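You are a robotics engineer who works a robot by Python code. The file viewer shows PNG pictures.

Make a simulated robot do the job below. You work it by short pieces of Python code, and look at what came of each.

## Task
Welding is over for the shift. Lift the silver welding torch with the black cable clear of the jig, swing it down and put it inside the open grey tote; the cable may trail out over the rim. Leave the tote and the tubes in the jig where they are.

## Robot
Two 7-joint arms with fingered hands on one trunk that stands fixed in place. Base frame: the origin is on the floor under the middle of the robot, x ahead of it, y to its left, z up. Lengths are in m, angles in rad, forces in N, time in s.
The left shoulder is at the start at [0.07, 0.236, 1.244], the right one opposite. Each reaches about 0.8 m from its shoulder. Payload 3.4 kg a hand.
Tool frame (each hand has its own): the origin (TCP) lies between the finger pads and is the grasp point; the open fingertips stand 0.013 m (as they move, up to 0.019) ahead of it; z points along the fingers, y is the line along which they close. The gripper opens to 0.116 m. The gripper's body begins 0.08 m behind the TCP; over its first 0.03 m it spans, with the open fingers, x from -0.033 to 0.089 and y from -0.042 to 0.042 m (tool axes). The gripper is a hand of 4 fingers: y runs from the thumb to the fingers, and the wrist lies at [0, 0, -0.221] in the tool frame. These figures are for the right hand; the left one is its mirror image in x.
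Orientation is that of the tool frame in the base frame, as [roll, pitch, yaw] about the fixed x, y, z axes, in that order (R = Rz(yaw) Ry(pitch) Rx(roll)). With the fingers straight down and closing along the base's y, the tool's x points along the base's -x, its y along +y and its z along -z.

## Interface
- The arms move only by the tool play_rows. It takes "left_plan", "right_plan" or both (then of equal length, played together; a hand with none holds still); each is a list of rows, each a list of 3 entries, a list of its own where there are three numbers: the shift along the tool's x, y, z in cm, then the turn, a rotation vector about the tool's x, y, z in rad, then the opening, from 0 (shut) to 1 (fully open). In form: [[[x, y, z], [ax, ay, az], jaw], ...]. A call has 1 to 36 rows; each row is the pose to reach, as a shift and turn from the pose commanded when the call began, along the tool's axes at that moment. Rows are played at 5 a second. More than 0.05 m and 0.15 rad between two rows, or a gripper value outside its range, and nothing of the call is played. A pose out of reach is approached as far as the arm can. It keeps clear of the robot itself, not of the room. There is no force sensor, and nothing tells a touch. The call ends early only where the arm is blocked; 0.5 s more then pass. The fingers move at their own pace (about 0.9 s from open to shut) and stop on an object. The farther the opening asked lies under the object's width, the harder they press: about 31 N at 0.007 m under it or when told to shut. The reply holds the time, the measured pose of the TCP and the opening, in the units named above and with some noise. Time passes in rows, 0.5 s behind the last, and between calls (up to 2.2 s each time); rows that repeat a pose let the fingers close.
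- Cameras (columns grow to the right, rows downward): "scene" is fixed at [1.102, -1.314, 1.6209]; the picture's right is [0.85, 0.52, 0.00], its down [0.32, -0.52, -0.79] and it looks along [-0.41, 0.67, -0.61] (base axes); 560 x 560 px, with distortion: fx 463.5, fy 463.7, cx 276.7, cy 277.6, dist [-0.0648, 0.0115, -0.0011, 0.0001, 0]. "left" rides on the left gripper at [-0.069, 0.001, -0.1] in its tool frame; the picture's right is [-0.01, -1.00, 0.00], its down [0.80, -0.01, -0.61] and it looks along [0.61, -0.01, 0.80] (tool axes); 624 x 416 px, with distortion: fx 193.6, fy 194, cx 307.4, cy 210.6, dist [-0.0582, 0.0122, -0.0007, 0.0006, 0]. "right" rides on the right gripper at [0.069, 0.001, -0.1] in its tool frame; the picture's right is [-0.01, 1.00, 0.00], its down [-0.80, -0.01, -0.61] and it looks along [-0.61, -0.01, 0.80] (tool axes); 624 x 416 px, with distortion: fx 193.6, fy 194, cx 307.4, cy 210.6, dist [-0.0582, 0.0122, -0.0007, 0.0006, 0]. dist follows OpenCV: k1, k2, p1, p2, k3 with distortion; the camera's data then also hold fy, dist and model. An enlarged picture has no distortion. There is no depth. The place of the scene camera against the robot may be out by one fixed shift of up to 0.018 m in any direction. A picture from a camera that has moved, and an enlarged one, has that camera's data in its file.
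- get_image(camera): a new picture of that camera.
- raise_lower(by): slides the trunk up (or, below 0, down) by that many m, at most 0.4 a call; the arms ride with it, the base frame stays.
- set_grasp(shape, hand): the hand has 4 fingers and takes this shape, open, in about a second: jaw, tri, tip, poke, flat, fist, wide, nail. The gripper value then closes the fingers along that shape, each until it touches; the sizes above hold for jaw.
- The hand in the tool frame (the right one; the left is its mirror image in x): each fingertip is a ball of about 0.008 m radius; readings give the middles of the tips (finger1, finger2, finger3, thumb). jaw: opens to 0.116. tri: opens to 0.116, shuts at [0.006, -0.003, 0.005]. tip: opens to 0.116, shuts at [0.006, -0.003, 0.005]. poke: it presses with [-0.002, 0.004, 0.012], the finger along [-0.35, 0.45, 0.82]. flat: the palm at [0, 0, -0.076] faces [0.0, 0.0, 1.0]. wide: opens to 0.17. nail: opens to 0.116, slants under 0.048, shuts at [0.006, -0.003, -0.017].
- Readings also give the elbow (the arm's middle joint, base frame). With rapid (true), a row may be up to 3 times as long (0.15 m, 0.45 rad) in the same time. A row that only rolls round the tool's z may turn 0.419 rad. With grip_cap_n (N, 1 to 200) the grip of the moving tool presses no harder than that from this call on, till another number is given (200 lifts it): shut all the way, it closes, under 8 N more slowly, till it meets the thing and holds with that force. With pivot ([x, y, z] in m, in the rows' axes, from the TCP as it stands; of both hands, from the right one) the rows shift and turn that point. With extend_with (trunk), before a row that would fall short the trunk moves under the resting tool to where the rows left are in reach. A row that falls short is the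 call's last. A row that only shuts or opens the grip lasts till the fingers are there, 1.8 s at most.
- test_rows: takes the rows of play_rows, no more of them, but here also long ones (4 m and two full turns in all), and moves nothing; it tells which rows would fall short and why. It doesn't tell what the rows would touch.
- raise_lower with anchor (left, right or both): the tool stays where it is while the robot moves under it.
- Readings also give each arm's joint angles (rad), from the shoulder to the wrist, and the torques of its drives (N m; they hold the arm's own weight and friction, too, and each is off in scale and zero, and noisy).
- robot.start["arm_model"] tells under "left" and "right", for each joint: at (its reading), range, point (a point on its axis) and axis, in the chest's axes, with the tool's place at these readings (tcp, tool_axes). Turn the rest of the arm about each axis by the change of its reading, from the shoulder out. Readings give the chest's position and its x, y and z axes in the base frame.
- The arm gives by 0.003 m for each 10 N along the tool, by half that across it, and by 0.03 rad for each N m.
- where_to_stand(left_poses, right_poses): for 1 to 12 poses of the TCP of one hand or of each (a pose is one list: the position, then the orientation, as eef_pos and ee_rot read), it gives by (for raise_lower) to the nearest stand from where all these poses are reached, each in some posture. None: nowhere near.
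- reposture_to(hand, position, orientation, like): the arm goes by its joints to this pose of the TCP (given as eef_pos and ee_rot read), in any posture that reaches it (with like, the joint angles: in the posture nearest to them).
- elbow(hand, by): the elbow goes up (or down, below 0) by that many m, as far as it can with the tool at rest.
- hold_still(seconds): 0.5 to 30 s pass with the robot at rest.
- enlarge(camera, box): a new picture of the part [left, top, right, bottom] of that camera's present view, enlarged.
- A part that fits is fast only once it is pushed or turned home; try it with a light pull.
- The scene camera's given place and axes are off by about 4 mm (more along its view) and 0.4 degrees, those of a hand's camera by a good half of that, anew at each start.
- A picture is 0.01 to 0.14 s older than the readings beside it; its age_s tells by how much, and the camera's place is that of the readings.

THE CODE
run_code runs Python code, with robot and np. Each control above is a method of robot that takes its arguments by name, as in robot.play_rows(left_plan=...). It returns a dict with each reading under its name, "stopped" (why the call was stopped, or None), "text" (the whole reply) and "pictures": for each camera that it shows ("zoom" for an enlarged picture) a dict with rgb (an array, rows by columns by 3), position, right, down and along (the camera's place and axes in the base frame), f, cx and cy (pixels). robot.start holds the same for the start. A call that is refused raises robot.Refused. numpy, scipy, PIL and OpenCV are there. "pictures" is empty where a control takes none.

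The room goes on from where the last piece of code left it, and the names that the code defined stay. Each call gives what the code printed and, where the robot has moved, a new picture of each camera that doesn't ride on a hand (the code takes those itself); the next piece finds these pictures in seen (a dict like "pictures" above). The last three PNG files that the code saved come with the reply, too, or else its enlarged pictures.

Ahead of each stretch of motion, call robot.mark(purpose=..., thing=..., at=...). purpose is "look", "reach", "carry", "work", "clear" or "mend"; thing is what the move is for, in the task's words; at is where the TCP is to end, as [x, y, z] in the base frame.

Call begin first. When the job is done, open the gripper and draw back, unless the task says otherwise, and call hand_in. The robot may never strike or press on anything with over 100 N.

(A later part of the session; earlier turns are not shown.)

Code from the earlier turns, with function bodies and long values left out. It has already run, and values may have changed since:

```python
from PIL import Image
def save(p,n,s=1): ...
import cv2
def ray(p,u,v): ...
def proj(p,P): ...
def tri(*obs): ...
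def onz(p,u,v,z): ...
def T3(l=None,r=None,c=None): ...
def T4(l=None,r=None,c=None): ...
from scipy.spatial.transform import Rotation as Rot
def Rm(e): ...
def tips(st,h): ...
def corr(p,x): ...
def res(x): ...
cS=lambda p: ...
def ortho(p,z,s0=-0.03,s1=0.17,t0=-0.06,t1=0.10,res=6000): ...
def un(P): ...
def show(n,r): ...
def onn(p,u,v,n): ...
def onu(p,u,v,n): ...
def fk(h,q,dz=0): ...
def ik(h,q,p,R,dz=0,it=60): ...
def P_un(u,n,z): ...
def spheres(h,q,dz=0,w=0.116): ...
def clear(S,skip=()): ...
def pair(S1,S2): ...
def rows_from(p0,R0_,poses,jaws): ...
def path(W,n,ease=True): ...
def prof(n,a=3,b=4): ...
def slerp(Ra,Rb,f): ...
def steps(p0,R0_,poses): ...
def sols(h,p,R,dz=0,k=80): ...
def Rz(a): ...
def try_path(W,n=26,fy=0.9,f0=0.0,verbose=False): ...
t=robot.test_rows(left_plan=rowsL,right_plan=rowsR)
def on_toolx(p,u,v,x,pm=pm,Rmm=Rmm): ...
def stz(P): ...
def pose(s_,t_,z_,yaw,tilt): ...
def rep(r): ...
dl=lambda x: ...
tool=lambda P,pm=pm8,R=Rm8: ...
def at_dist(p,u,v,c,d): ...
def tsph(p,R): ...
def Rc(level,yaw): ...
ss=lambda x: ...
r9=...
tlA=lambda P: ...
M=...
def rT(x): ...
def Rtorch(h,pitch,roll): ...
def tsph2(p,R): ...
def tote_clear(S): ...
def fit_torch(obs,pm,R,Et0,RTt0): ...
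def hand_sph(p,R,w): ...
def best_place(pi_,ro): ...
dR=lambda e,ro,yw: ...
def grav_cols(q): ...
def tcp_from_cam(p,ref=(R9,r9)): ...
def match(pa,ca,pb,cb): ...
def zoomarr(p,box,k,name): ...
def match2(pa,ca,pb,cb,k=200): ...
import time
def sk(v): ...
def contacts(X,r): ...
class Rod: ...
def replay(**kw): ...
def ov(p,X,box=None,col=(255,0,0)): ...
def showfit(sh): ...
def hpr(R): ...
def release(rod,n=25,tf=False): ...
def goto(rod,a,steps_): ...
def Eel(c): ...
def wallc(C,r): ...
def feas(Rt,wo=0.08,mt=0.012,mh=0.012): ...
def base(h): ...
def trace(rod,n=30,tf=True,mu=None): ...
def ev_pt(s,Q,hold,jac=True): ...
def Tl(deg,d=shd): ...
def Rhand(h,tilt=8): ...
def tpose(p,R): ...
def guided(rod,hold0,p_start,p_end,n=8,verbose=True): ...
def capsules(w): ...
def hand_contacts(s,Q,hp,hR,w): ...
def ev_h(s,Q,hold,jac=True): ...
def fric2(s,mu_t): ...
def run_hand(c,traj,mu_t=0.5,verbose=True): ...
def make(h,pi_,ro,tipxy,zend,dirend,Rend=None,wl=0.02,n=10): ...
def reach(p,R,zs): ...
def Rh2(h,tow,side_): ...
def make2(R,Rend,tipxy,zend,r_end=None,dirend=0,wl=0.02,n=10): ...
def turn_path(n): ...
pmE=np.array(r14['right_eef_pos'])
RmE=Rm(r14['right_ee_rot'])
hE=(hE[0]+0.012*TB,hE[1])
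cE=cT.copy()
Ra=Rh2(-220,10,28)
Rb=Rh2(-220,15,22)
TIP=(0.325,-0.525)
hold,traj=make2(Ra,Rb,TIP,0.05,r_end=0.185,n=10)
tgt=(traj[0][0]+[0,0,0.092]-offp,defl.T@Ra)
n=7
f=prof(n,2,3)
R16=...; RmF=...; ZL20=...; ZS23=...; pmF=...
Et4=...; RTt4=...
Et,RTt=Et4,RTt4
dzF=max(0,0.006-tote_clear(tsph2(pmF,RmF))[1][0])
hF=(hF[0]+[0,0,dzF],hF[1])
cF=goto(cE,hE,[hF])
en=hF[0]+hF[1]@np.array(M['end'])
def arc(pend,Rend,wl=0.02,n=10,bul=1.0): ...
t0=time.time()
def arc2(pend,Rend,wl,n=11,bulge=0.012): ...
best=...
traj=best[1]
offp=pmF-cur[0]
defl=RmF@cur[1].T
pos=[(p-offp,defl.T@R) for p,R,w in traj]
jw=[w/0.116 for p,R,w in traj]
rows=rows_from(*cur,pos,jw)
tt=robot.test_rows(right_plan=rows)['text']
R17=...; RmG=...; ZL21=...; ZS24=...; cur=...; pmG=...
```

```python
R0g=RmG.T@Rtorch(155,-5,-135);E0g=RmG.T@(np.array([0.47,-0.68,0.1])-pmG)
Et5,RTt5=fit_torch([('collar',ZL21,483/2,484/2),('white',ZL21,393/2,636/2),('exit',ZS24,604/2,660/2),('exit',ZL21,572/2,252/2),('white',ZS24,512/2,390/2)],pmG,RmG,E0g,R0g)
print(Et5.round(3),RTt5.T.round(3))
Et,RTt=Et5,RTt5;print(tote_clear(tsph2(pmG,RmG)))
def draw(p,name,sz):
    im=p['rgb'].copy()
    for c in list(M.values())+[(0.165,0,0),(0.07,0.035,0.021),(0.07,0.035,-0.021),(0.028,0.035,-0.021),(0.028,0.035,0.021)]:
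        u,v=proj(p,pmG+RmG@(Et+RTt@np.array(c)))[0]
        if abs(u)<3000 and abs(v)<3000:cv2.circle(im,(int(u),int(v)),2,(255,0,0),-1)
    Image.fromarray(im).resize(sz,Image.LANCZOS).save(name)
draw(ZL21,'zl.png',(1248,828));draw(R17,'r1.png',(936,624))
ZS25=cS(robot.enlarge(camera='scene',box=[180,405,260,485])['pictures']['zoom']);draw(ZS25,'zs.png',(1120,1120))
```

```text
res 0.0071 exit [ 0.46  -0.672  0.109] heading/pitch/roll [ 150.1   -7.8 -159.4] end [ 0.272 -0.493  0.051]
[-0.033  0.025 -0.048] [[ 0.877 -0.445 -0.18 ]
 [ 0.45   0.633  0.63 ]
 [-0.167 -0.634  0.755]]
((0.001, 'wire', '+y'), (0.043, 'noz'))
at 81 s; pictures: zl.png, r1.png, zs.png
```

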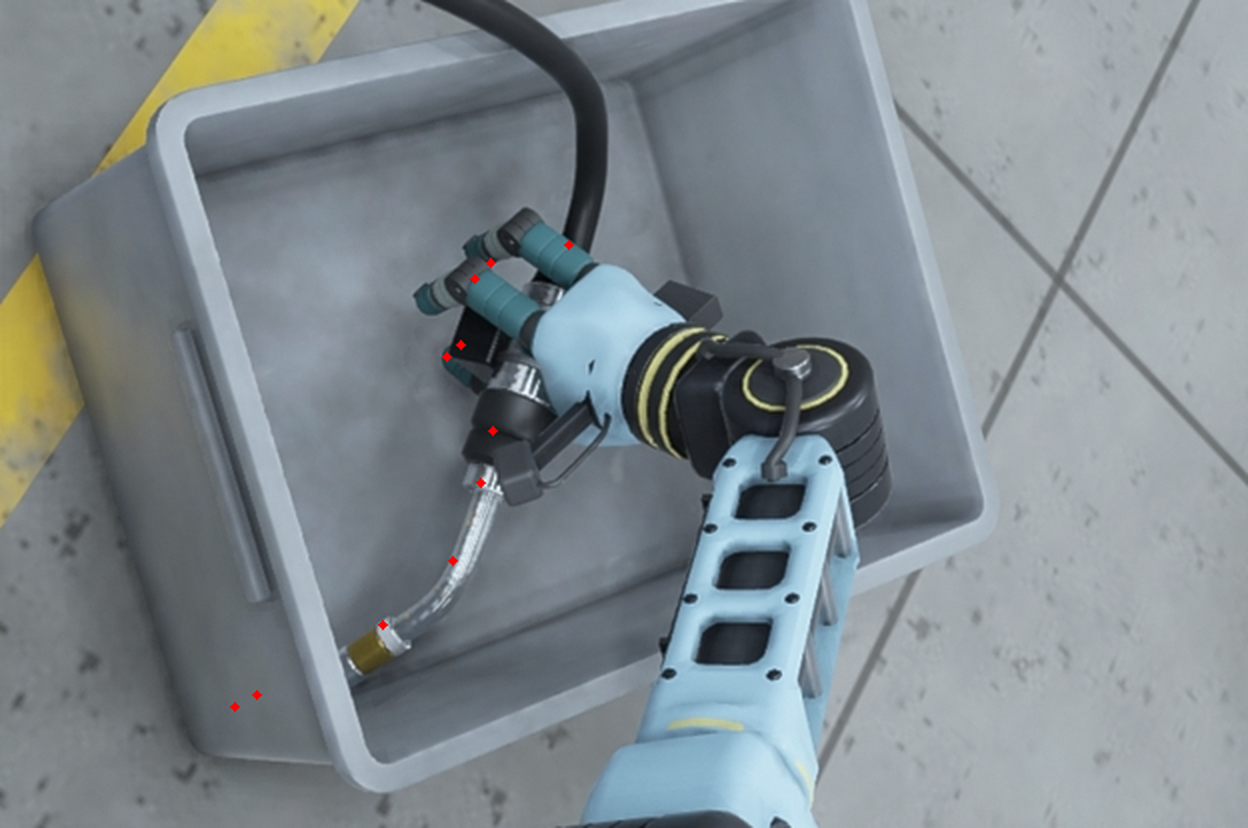

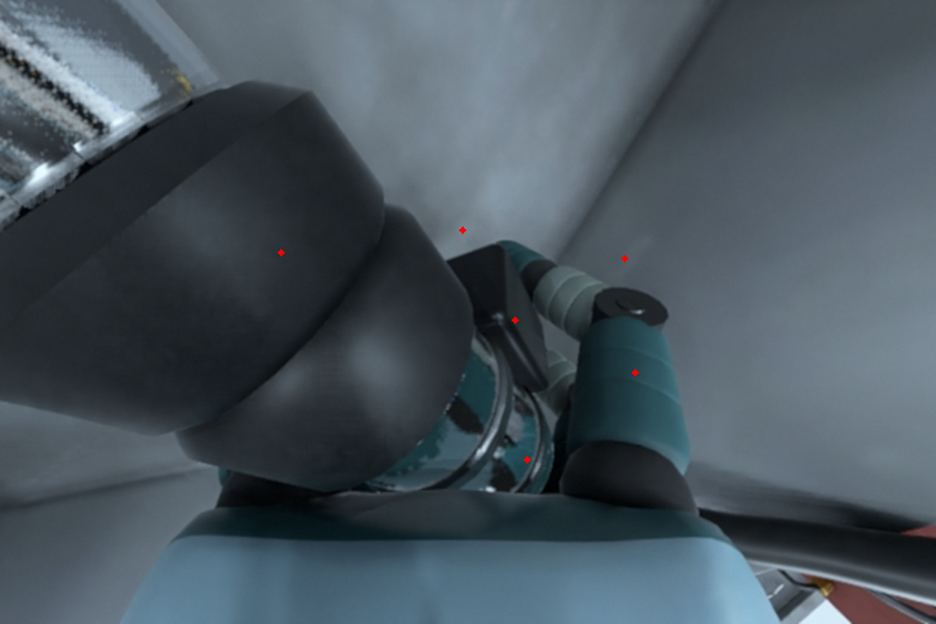

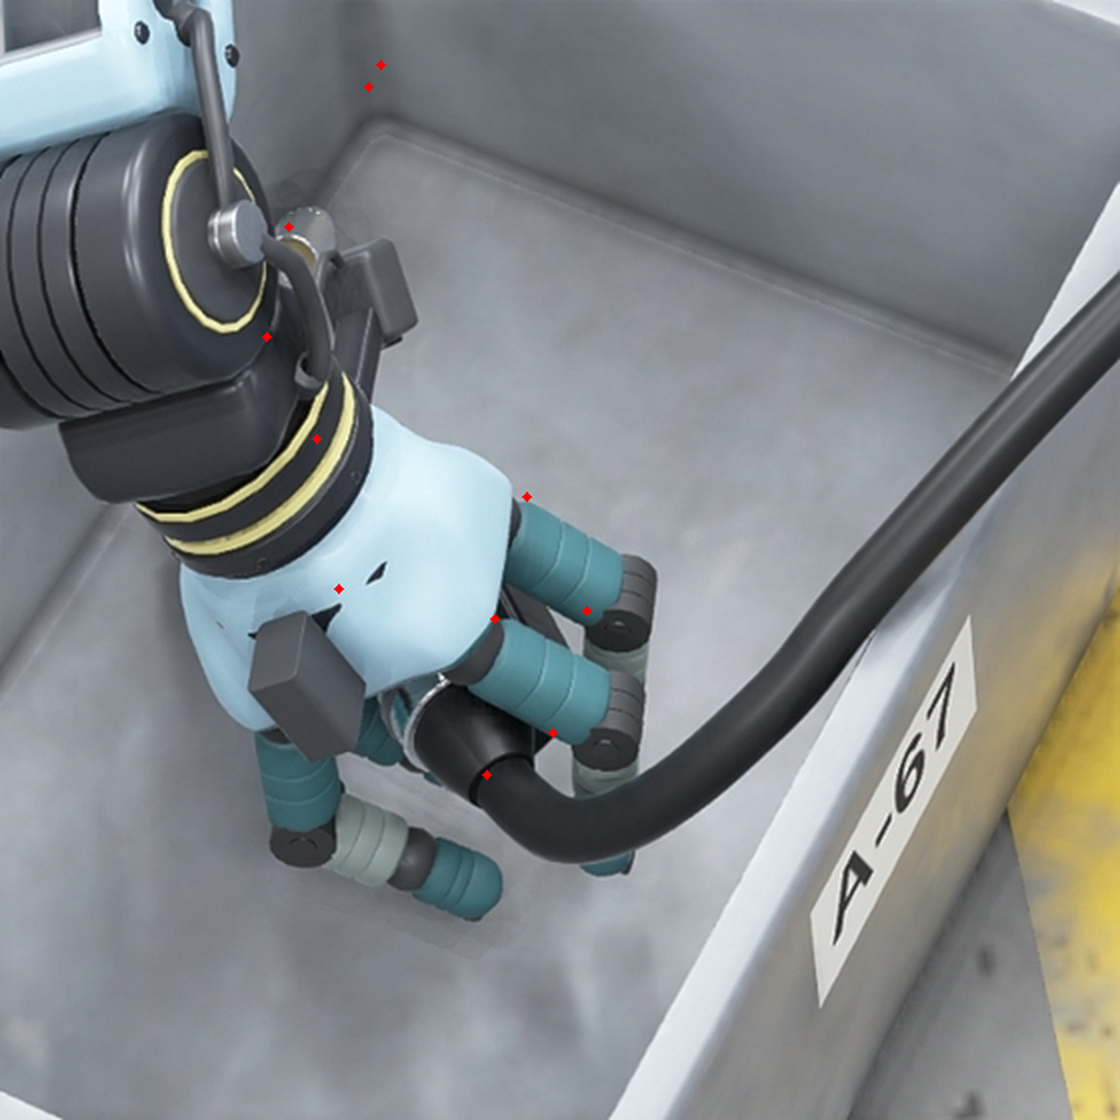

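```python
M['bfo_b']=(0.069,0.034,-0.02);M['bro_b']=(0.029,0.034,-0.02);M['bfi_b']=(0.069,0.014,-0.02)
R0g=RmG.T@Rtorch(150,-10,-115)
Et5,RTt5=fit_torch([('collar',ZL21,483/2,484/2),('white',ZL21,393/2,636/2),('exit',ZS25,503/2,778/2),('end',ZS25,306/2,222/2),('bfo_b',ZL21,452/2,357/2),('collar',R17,-30/1.5,20/1.5)][:5],pmG,RmG,E0g,R0g)
print(Et5.round(3),RTt5.T.round(3));Et,RTt=Et5,RTt5;print(tote_clear(tsph2(pmG,RmG)))
draw(ZL21,'zl.png',(1248,828));draw(R17,'r1.png',(936,624))
hG=tpose(pmG,RmG)
cG,_=run_hand(cF,traj,mu_t=0.6,verbose=False);cG.anch={j:a for j,a in cG.anch.items() if j<cG.nc};cG.move(cG.pose(),hG,n=3);print([x.round(2) for x in cG.wrench(hG,pmG)])
Pp=cG.geo(cG.Q)[3];print([(j,b,round(1e4*pen,1)) for j,nr,pen,b in contacts(Pp,cG.rad) if b>0 or j>=cG.nc])
Image.fromarray(ov(ZS24,cG.geo(cG.Q)[1])).resize((1120,1120),Image.LANCZOS).save('zs.png')
print(release(cG,n=15,tf=True)[1]);print(release(cG,n=15,tf=False)[1])
```

```text
res 0.0026 exit [ 0.462 -0.67   0.106] heading/pitch/roll [ 156.7  -14.7 -153. ] end [ 0.263 -0.52   0.011]
[-0.032  0.026 -0.044] [[ 0.813 -0.574 -0.102]
 [ 0.474  0.549  0.689]
 [-0.339 -0.608  0.718]]
((-0.005, 'noz', '-x'), (0.003, 'noz'))
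[array([23.32,  3.49,  7.87]), array([ 1.62,  1.26, -3.84])]
[(np.int64(103), 0, np.float64(15.1)), (np.int64(103), 3, np.float64(23.3))]
exit [ 0.475 -0.647  0.038] hpr [ 156.    0. -157.] top 0.058 comz 0.034 a[-0.18 0.01] b[-0.12 0.06] dE 0.27
exit [ 0.45  -0.676  0.041] hpr [ 146.    3. -144.] top 0.065 comz 0.039 a[-0.18 0.04] b[-0.12 0.03] dE 0.29
at 81 s; pictures: zl.png, r1.png, zs.png
```

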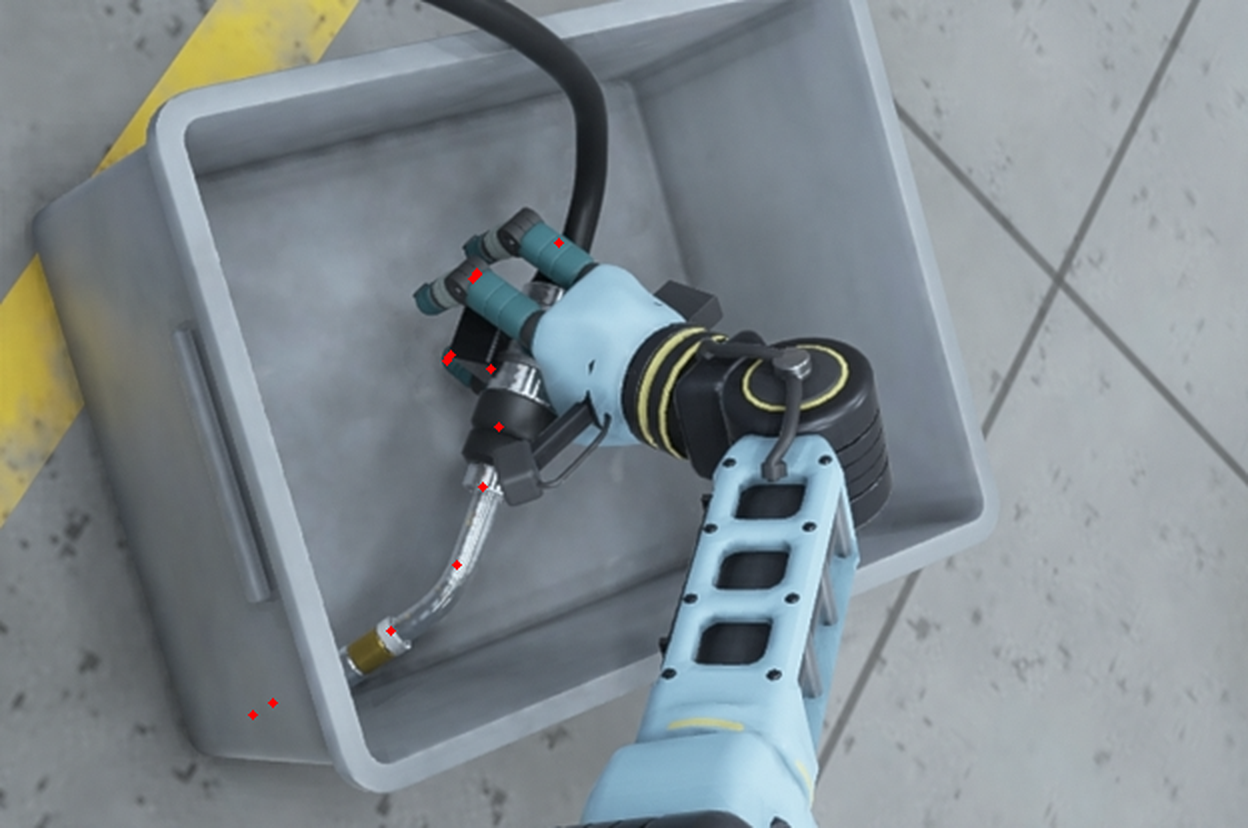

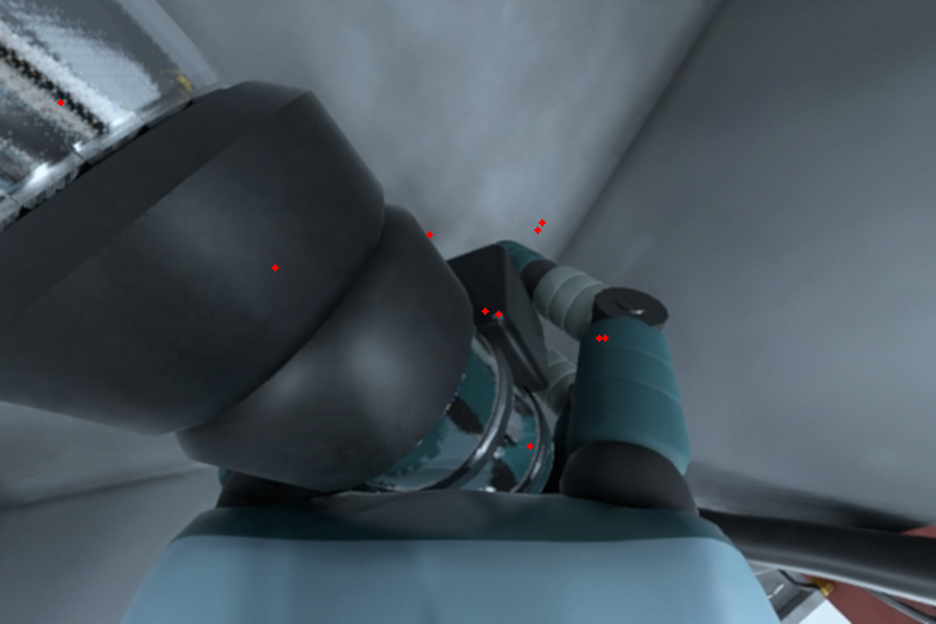

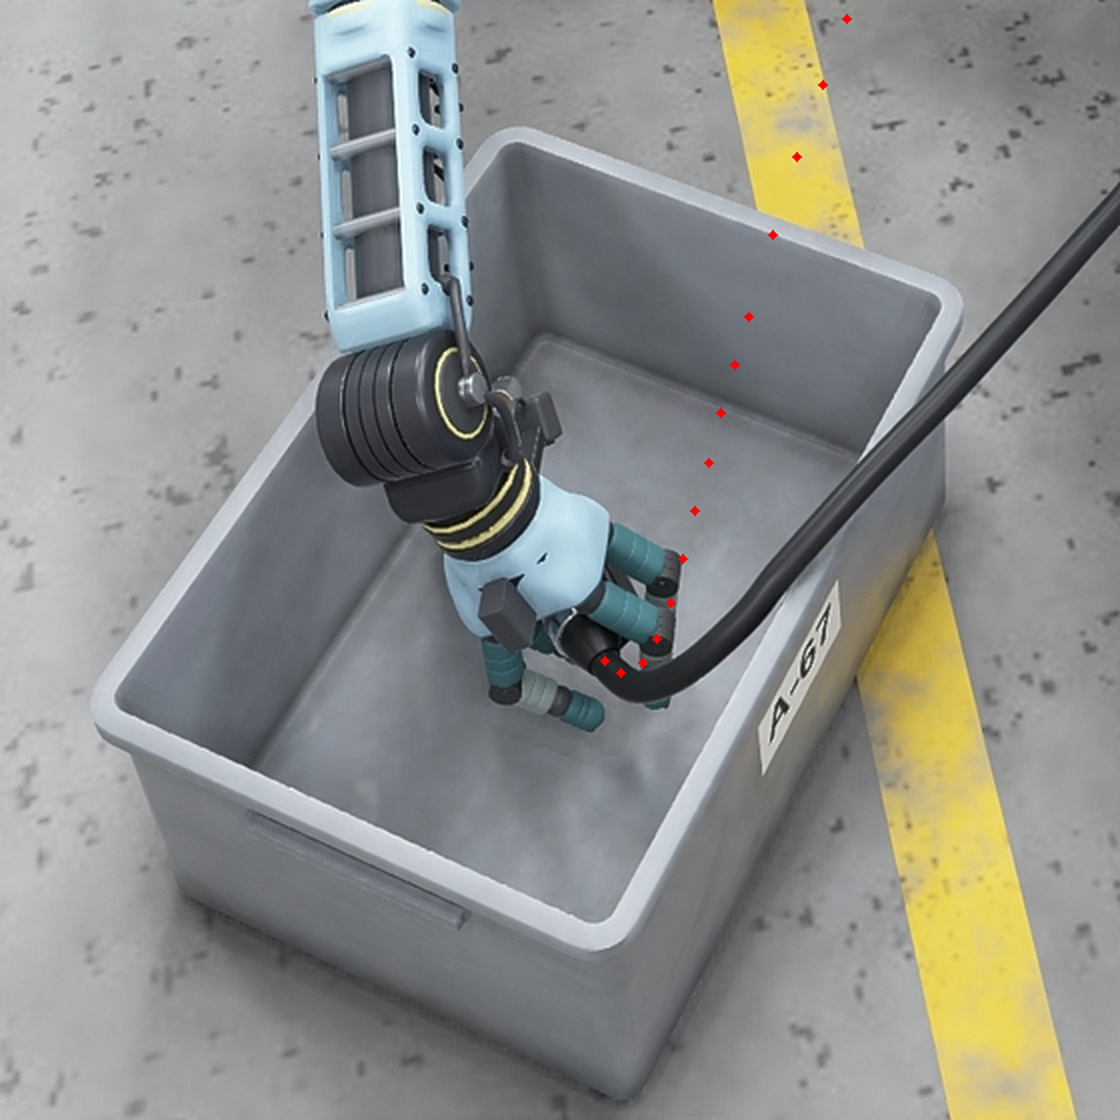

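```python
M['bri_b']=(0.029,0.014,-0.02)
Et5,RTt5=fit_torch([('collar',ZL21,483/2,484/2),('white',ZL21,393/2,636/2),('exit',ZS25,503/2,778/2),('end',ZS25,306/2,222/2),('bfo_b',R17,500/1.5,246/1.5),('bfi_b',R17,496/1.5,320/1.5),('bri_b',R17,544/1.5,386/1.5)],pmG,RmG,E0g,R0g)
print(Et5.round(3),RTt5.T.round(3));Et,RTt=Et5,RTt5;print(tote_clear(tsph2(pmG,RmG)))
draw(ZL21,'zl.png',(1248,828));draw(R17,'r1.png',(936,624))
hG=tpose(pmG,RmG)
cG.move(cG.pose(),hG,n=3)
Pp=cG.geo(cG.Q)[3];print([(j,b,round(1e4*pen,1)) for j,nr,pen,b in contacts(Pp,cG.rad) if b>0 or j>=cG.nc],cG.nc)
Image.fromarray(ov(ZS24,cG.geo(cG.Q)[1])).resize((1120,1120),Image.LANCZOS).save('zs.png')
print(release(cG,n=15,tf=True)[1]);print(release(cG,n=15,tf=False)[1])
tr=[(pmG,RmG,w) for w in(0.026,0.04,0.055,0.07,0.085,0.095)]+[(pmG-d*RmG[:,2],RmG,0.095) for d in(0.02,0.04,0.06,0.08,0.1)]
c2,Fm=run_hand(cG,tr,mu_t=0.6)
```

```text
res 0.0045 exit [ 0.461 -0.674  0.104] heading/pitch/roll [ 154.   -11.5 -140.9] end [ 0.264 -0.521  0.011]
[-0.034  0.022 -0.043] [[ 0.842 -0.521 -0.142]
 [ 0.388  0.401  0.83 ]
 [-0.376 -0.754  0.539]]
((-0.005, 'noz', '-x'), (0.003, 'wire'))
[(np.int64(103), 0, np.float64(13.9)), (np.int64(103), 3, np.float64(22.1))] 94
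exit [ 0.476 -0.646  0.037] hpr [ 156.    0. -157.] top 0.058 comz 0.034 a[-0.18 0.01] b[-0.12 0.06] dE 0.23
exit [ 0.45  -0.676  0.041] hpr [ 146.    3. -144.] top 0.065 comz 0.039 a[-0.18 0.04] b[-0.12 0.03] dE 0.25
   [ 0.445 -0.65   0.052] 0.026 [ 151.   -6. -136.] com [ 0.393 -0.628  0.07 ] F [0.4 0.6 3.6] end [ 0.267 -0.512  0.014] E 1.49 [np.int64(4), np.int64(5), np.int64(6)] ((0.038, 'wrist', '-x'), (0.028, 'tip'))
   [ 0.445 -0.65   0.052] 0.04 [ 153.   -4. -142.] com [ 0.397 -0.628  0.059] F [0.7 1.1 3.5] end [ 0.267 -0.512  0.014] E 1.46 [np.int64(4), np.int64(6)] ((0.038, 'wrist', '-x'), (0.025, 'tip'))
   [ 0.445 -0.65   0.052] 0.055 [ 157.   -1. -150.] com [ 0.405 -0.621  0.043] F [1.2 2.9 2.7] end [ 0.267 -0.509  0.014] E 1.41 [np.int64(4), np.int64(6)] ((0.038, 'wrist', '-x'), (0.022, 'tip'))
   [ 0.445 -0.65   0.052] 0.07 [ 157.    1. -155.] com [ 0.405 -0.622  0.035] F [1.1 2.6 1.5] end [ 0.267 -0.509  0.014] E 1.38 [np.int64(4)] ((0.038, 'wrist', '-x'), (0.018, 'tip'))
   [ 0.445 -0.65   0.052] 0.085 [ 157.    0. -157.] com [ 0.404 -0.626  0.034] F [0. 0. 0.] end [ 0.267 -0.51   0.014] E 1.37 [] ((0.038, 'wrist', '-x'), (0.015, 'tip'))
   [ 0.445 -0.65   0.052] 0.095 [ 157.    0. -157.] com [ 0.404 -0.626  0.034] F [0. 0. 0.] end [ 0.267 -0.51   0.014] E 1.37 [] ((0.036, 'tip', '+x'), (0.013, 'tip'))
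   [ 0.437 -0.653  0.07 ] 0.095 [ 157.    0. -157.] com [ 0.404 -0.626  0.034] F [0. 0. 0.] end [ 0.267 -0.51   0.014] E 1.37 [] ((0.045, 'tip', '+x'), (0.031, 'tip'))
   [ 0.428 -0.656  0.087] 0.095 [ 157.    0. -157.] com [ 0.404 -0.626  0.034] F [0. 0. 0.] end [ 0.267 -0.51   0.014] E 1.37 [] ((0.051, 'neck', '-x'), (0.049, 'tip'))
   [ 0.42  -0.658  0.105] 0.095 [ 157.    0. -157.] com [ 0.404 -0.626  0.034] F [0. 0. 0.] end [ 0.267 -0.51   0.014] E 1.37 [] ((0.044, 'cam', '-x'), (0.067, 'tip'))
   [ 0.411 -0.661  0.123] 0.095 [ 157.    0. -157.] com [ 0.404 -0.626  0.034] F [0. 0. 0.] end [ 0.267 -0.51   0.014] E 1.37 [] ((0.039, 'kn', '-x'), (0.085, 'tip'))
   [ 0.403 -0.663  0.141] 0.095 [ 157.    0. -157.] com [ 0.404 -0.626  0.034] F [0. 0. 0.] end [ 0.267 -0.51   0.014] E 1.37 [] ((0.03, 'kn', '-x'), (0.103, 'tip'))
at 81 s; pictures: zl.png, r1.png, zs.png
```

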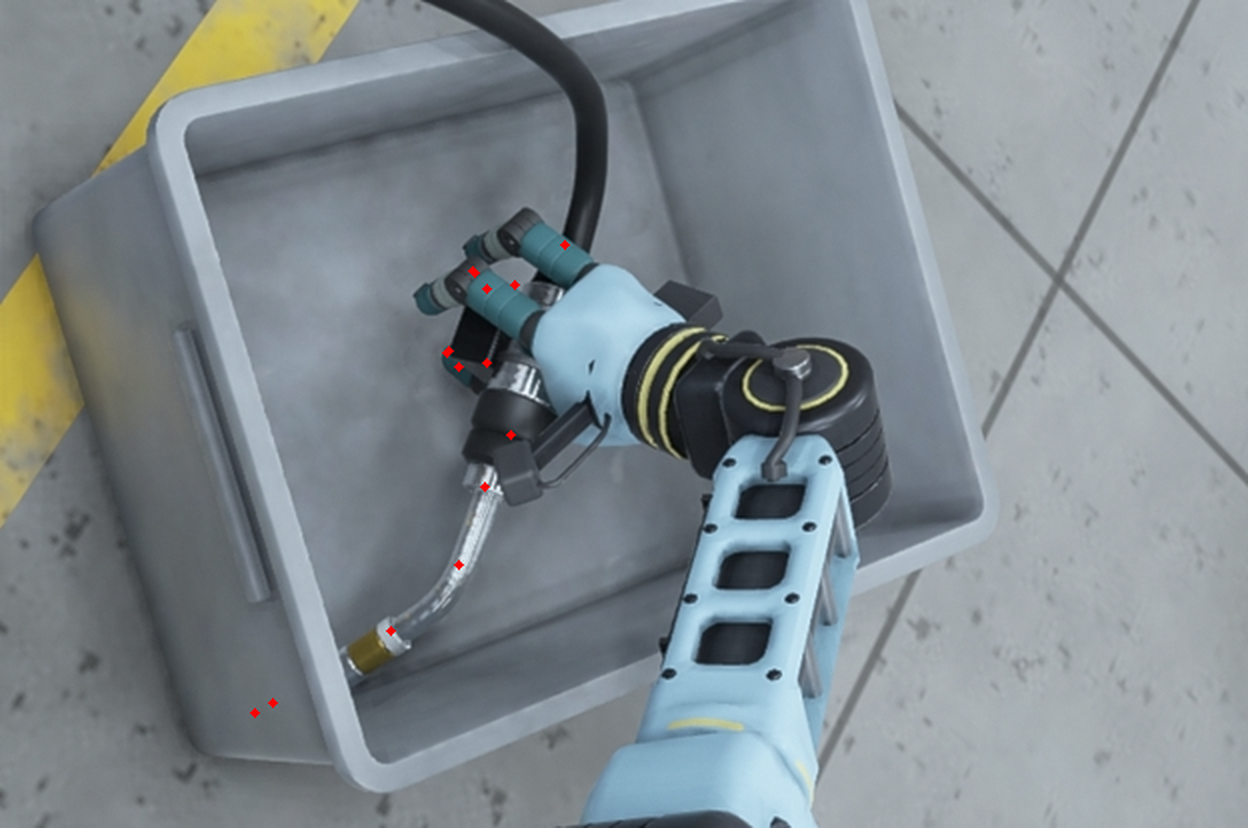

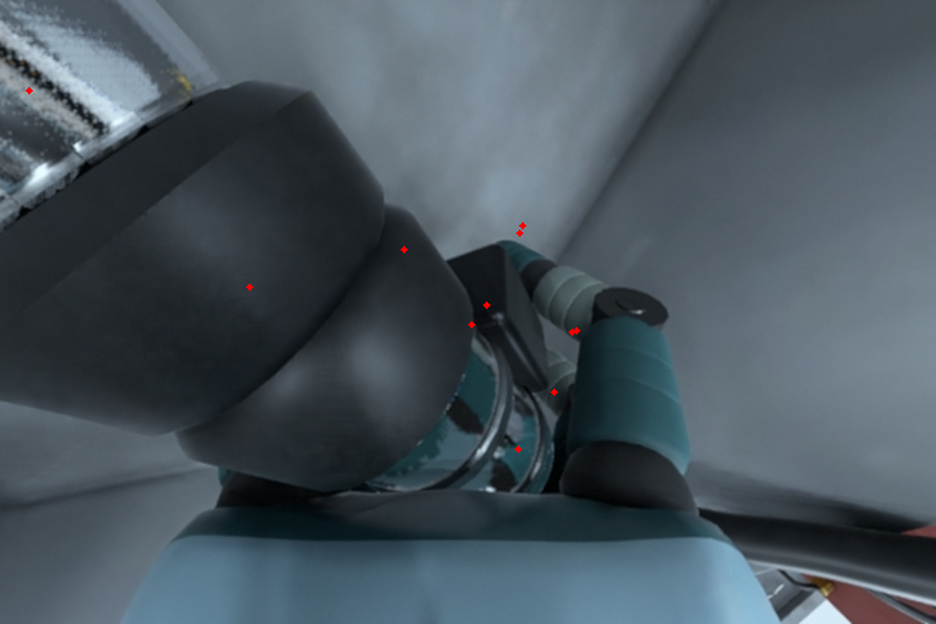

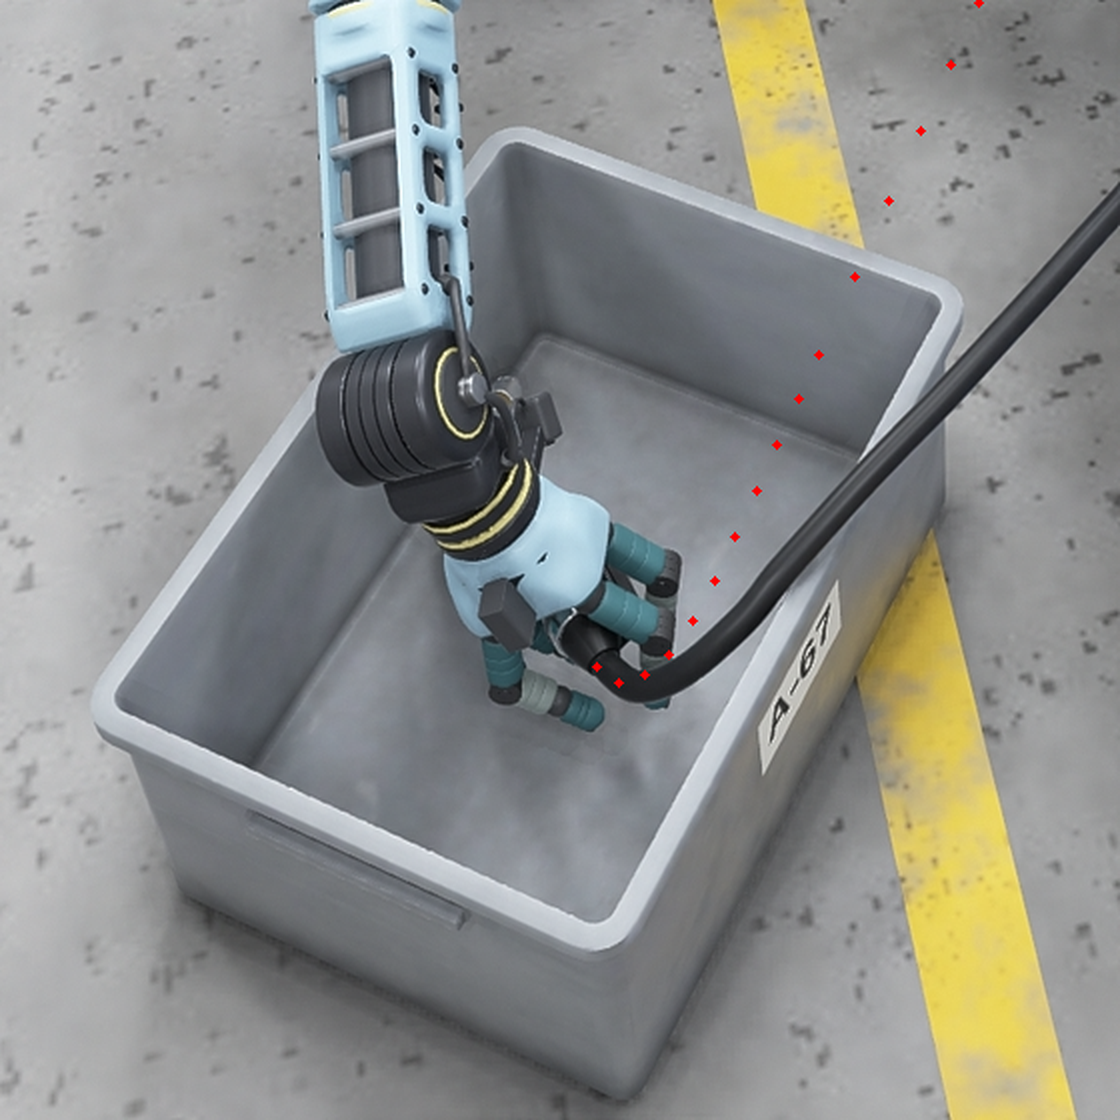

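```python
import inspect
print(cur[0], cur[1])
r1=robot.enlarge(camera='scene', box=[135,365,285,525])
r2=robot.get_image(camera='right')
r3=robot.enlarge(camera='left', box=[270,160,380,235])
print(r1['text'])
from PIL import Image
Image.fromarray(r1['pictures']['zoom']['rgb']).save('a1.png')
Image.fromarray(r2['pictures']['right']['rgb']).resize((1248,832)).save('a2.png')
Image.fromarray(r3['pictures']['zoom']['rgb']).save('a3.png')
```

```text
[ 0.44697505 -0.64963817  0.0478382 ] [[-0.50816676  0.74722193  0.42828254]
 [ 0.8519908   0.50889279  0.12304389]
 [-0.1260088   0.4274196  -0.89522861]]
3.37 times; it has an f, cx and cy of its own
at 81 s; pictures: a1.png, a2.png, a3.png
```

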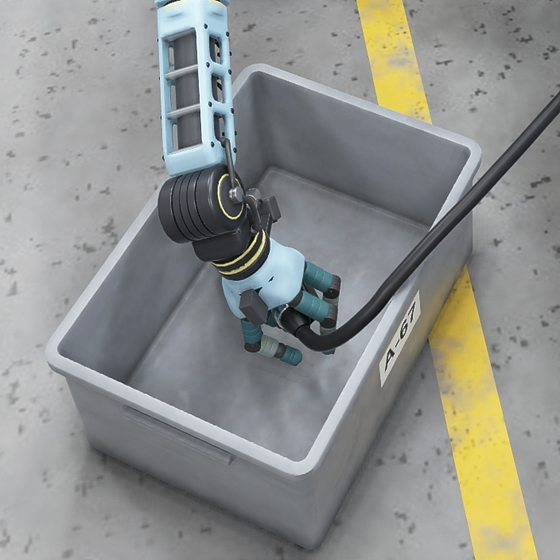

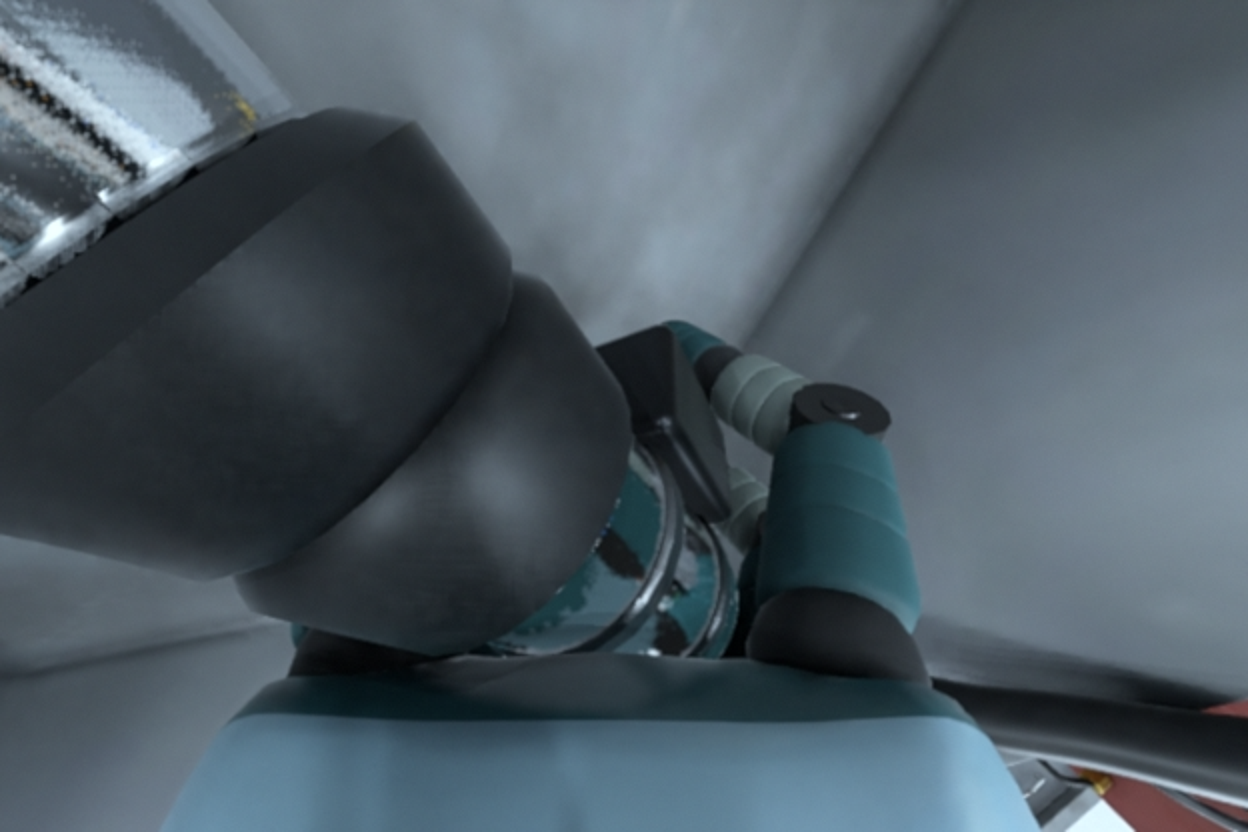

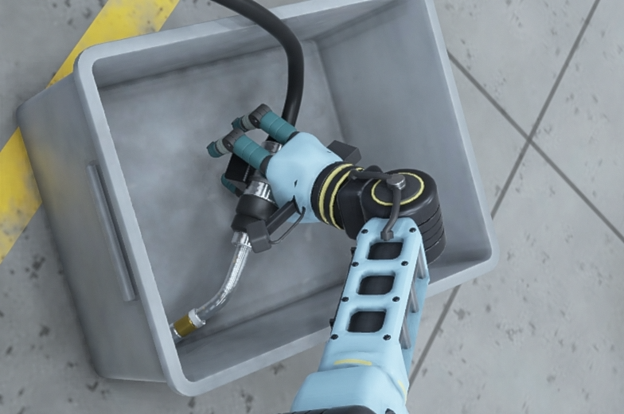

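```python
robot.mark(purpose='clear', thing='silver welding torch', at=[0.40,-0.66,0.32])
ws=[0.038,0.05,0.062,0.076,0.095]
r=robot.play_rows(right_plan=[[[0,0,0],[0,0,0],round(w/0.116,4)] for w in ws])
rep(r)
r1=robot.enlarge(camera='scene', box=[135,365,285,525])
r2=robot.get_image(camera='right')
r3=robot.enlarge(camera='left', box=[270,160,380,235])
save(r1['pictures']['zoom'],'a1.png',1.5);save(r2['pictures']['right'],'a2.png',2);save(r3['pictures']['zoom'],'a3.png',1.5)
zS_H,pR_H,zL_H=r1['pictures']['zoom'],r2['pictures']['right'],r3['pictures']['zoom']
rH=r
```

```text
time_s: 84.4
right_eef_pos: [0.4472, -0.6485, 0.0488]
right_ee_rot: [2.697, 0.125, 2.112]
right_grip_width: 0.0956
right_fingertips: [[0.0192, 0.0545, 0.0043], [-0.0193, 0.0548, 0.0054], [-0.0187, -0.0552, 0.0051], [0.0183, -0.0555, 0.0053]]
right_joint angles: [0.663, 0.953, -0.595, 0.274, -1.37, 1.018, 1.473]
right_joint torques: [6.67, 8.11, 0.87, 1.91, 0.98, 0.02, 0.26]
right_elbow: [0.1919, -0.4482, 0.3767]
right joints allow a turn about the tool's z of: [1.571, -4.538]
trunk travel left (down, up): [-0.006, 0.934]
stopped None stz [ 0.3509 -0.7114  0.0488]
at 84 s; pictures: scene, a1.png, a2.png, a3.png
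```

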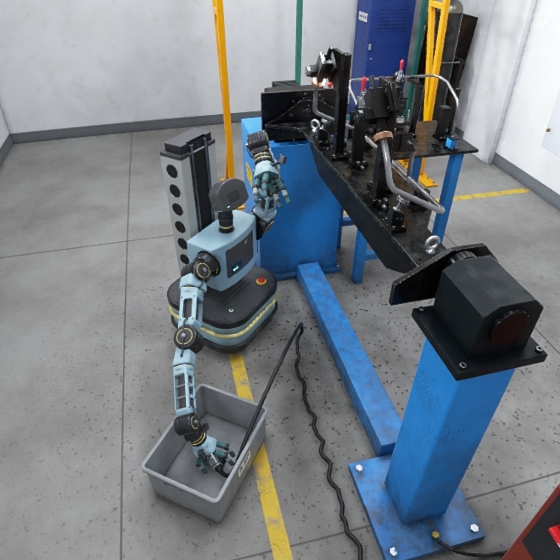

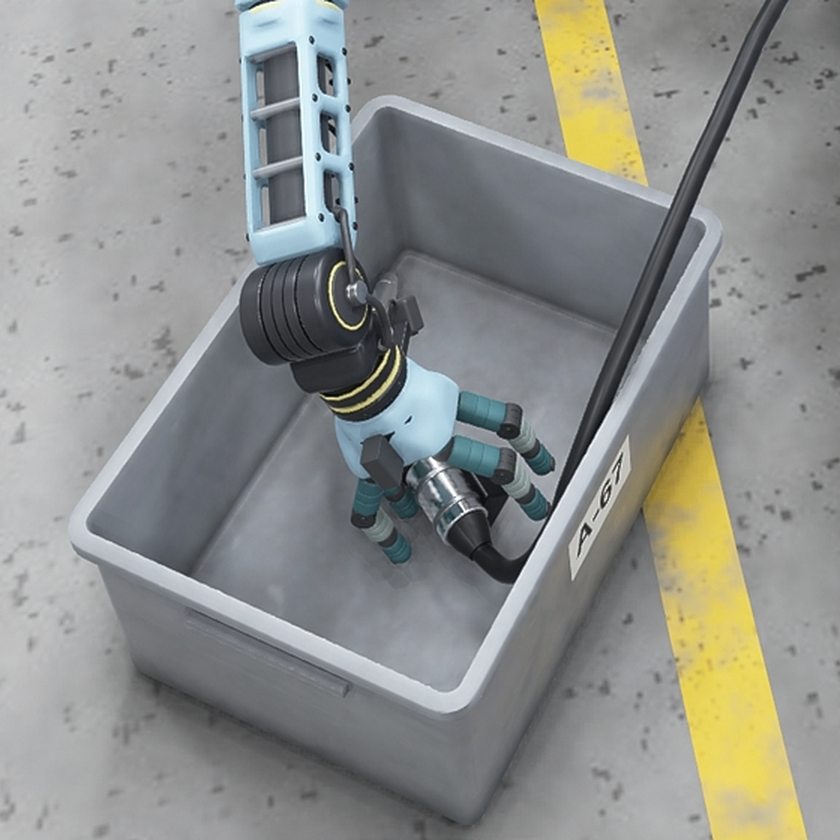

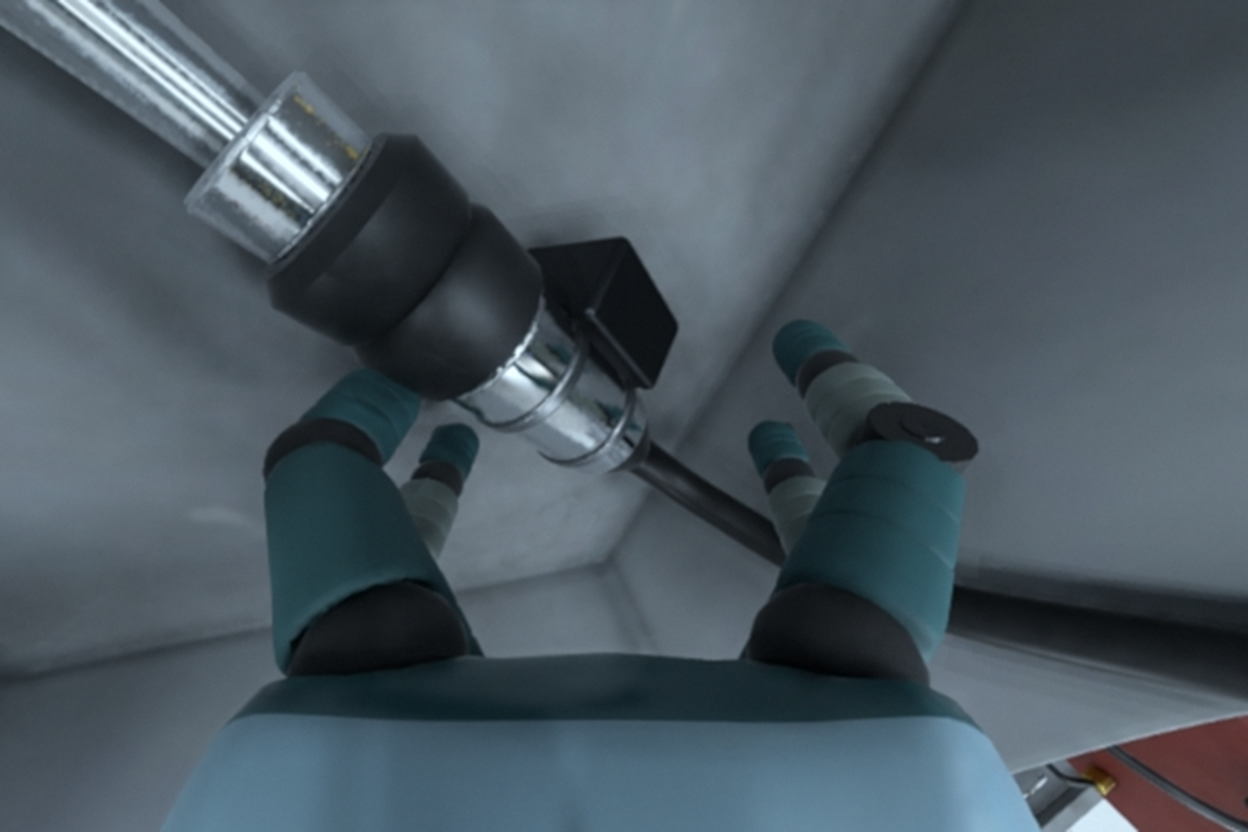

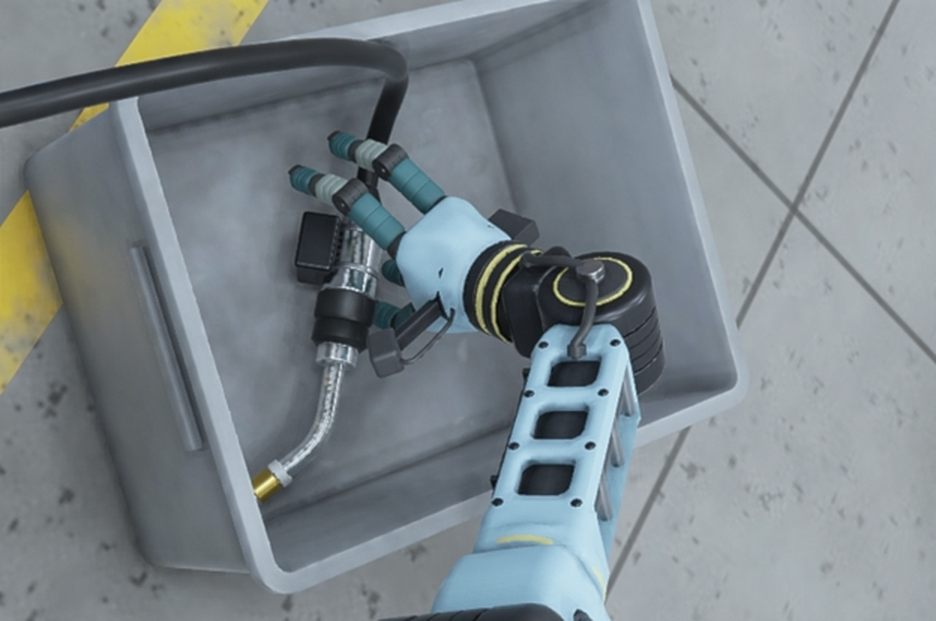

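```python
p0,R0c=cur
zt=R0c[:,2]
W=[p0,p0-0.05*zt,p0-0.10*zt+np.array([0,0,0.005]),np.array([0.385,-0.655,0.24]),np.array([0.375,-0.64,0.35])]
n=14
P,f=path(W,n)
# ease the hand to upright on the way
poses=[(p,R0c) for p in P]
jaws=[min(1.0,0.82+0.18*max(0,(fi-0.25)/0.35)) for fi in f]
print(steps(p0,R0c,poses))
for (p,R),j in zip(poses,jaws):
    print(p.round(3),round(j,2),np.round(tote_clear(hand_sph(p,R,j*0.116)),3),round(reach(p,R,0.4995),3))
rowsOut=rows_from(p0,R0c,poses,jaws)
t=robot.test_rows(right_plan=rowsOut)
print(t['text'])
```

```text
(np.float64(0.028993785467670417), 0.0)
Traceback (most recent call last):
  File "code70", line 12, in <module>
    print(p.round(3),round(j,2),np.round(tote_clear(hand_sph(p,R,j*0.116)),3),round(reach(p,R,0.4995),3))
                                ~~~~~~~~^^^^^^^^^^^^^^^^^^^^^^^^^^^^^^^^^^^^^
ValueError: setting an array element with a sequence. The requested array has an inhomogeneous shape after 1 dimensions. The detected shape was (2,) + inhomogeneous part.
at 84 s; pictures: none, as the robot has not moved
```

```python
for (p,R),j in zip(poses,jaws):
    print(p.round(3),round(j,2),tote_clear(hand_sph(p,R,j*0.116)),round(reach(p,R,0.4995),3))
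rowsOut=rows_from(p0,R0c,poses,jaws)
t=robot.test_rows(right_plan=rowsOut)
print(t['text'])
```

```text
[ 0.444 -0.65   0.054] 0.82 ((0.037, 'tip', '+x'), (0.015, 'tip')) 0.579
[ 0.437 -0.653  0.068] 0.82 ((0.044, 'tip', '+x'), (0.03, 'tip')) 0.571
[ 0.426 -0.656  0.092] 0.82 ((0.05, 'cam', '-x'), (0.053, 'tip')) 0.559
[ 0.414 -0.66   0.118] 0.82 ((0.04, 'cam', '-x'), (0.079, 'tip')) 0.547
[ 0.403 -0.662  0.145] 0.87 ((0.03, 'kn', '-x'), (0.105, 'tip')) 0.536
[ 0.396 -0.661  0.173] 0.91 ((0.022, 'kn', '-x'), (0.132, 'tip')) 0.525
[ 0.391 -0.659  0.201] 0.96 ((0.026, 'kn', '-x'), (0.159, 'tip')) 0.514
[ 0.386 -0.656  0.23 ] 1.0 ((0.04, 'tip', '-x'), (0.187, 'tip')) 0.505
[ 0.383 -0.653  0.259] 1.0 ((0.053, 'tip', '-x'), (0.215, 'tip')) 0.497
[ 0.38  -0.65   0.287] 1.0 ((0.075, 'tip', '-x'), (0.244, 'tip')) 0.491
[ 0.377 -0.646  0.314] 1.0 ((0.098, 'tip', '-x'), (0.27, 'tip')) 0.487
[ 0.376 -0.643  0.333] 1.0 ((0.116, 'tip', '-x'), (0.29, 'tip')) 0.484
[ 0.375 -0.641  0.345] 1.0 ((0.127, 'tip', '-x'), (0.302, 'tip')) 0.483
[ 0.375 -0.64   0.35 ] 1.0 ((0.132, 'tip', '-x'), (0.307, 'tip')) 0.483
every row is in reach
right fingertips at the last pose, as now bent (base frame): [[0.409, -0.595, 0.369], [0.429, -0.627, 0.372], [0.346, -0.683, 0.325], [0.327, -0.651, 0.321]]
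at 84 s; pictures: scene
```

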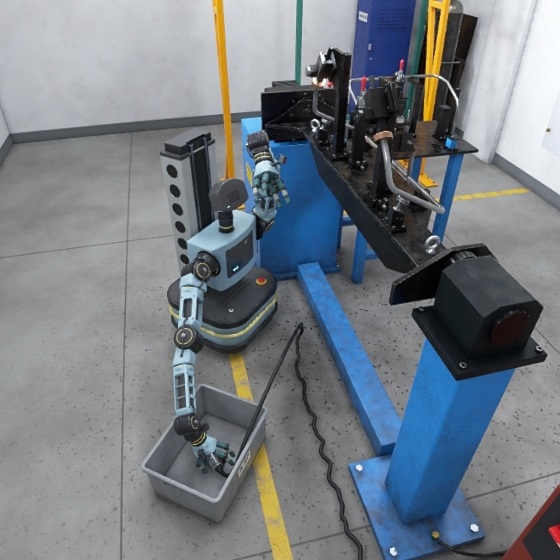

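```python
W=[p0,p0-0.05*zt,np.array([0.412,-0.656,0.145]),np.array([0.404,-0.646,0.24]),np.array([0.398,-0.632,0.36])]
P,f=path(W,13)
poses=[(p,R0c) for p in P]
jaws=[min(1.0,0.82+0.18*max(0,(fi-0.25)/0.35)) for fi in f]
print(steps(p0,R0c,poses),min(tote_clear(hand_sph(p,R,j*0.116))[0][0] for (p,R),j in zip(poses,jaws)))
rowsOut=rows_from(p0,R0c,poses,jaws)
t=robot.test_rows(right_plan=rowsOut);print(t['text'])
assert 'every row is in reach' in t['text']
robot.mark(purpose='clear', thing='silver welding torch', at=[0.398,-0.632,0.36])
r=robot.play_rows(right_plan=rowsOut);cur=poses[-1]
rep(r)
r1=robot.enlarge(camera='scene', box=[135,365,285,525])
r2=robot.get_image(camera='right')
r3=robot.enlarge(camera='left', box=[270,160,380,235])
save(r1['pictures']['zoom'],'a1.png',1.5);save(r2['pictures']['right'],'a2.png',2);save(r3['pictures']['zoom'],'a3.png',1.5)
zS_I,pR_I,zL_I=r1['pictures']['zoom'],r2['pictures']['right'],r3['pictures']['zoom']
```

```text
(np.float64(0.032453151841563416), 0.0) 0.037
every row is in reach
right fingertips at the last pose, as now bent (base frame): [[0.432, -0.587, 0.379], [0.452, -0.619, 0.383], [0.369, -0.675, 0.335], [0.35, -0.643, 0.331]]
time_s: 87.6
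right_eef_pos: [0.3989, -0.6318, 0.3619]
right_ee_rot: [2.697, 0.125, 2.11]
right_grip_width: 0.1156
right_fingertips: [[0.0191, 0.0668, 0.0043], [-0.019, 0.0664, 0.0052], [-0.0195, -0.0657, 0.0049], [0.0191, -0.0659, 0.0051]]
right_joint angles: [0.143, 2.162, -0.723, 1.358, -0.421, 0.991, 1.787]
right_joint torques: [4.16, 13.04, 2.75, -4.86, 0.52, -0.09, 0.19]
right_elbow: [0.0701, -0.4743, 0.6401]
right joints allow a turn about the tool's z of: [1.745, -5.061]
trunk travel left (down, up): [-0.006, 0.934]
stopped None stz [ 0.3    -0.7164  0.3619]
at 88 s; pictures: scene, a1.png, a2.png, a3.png
```

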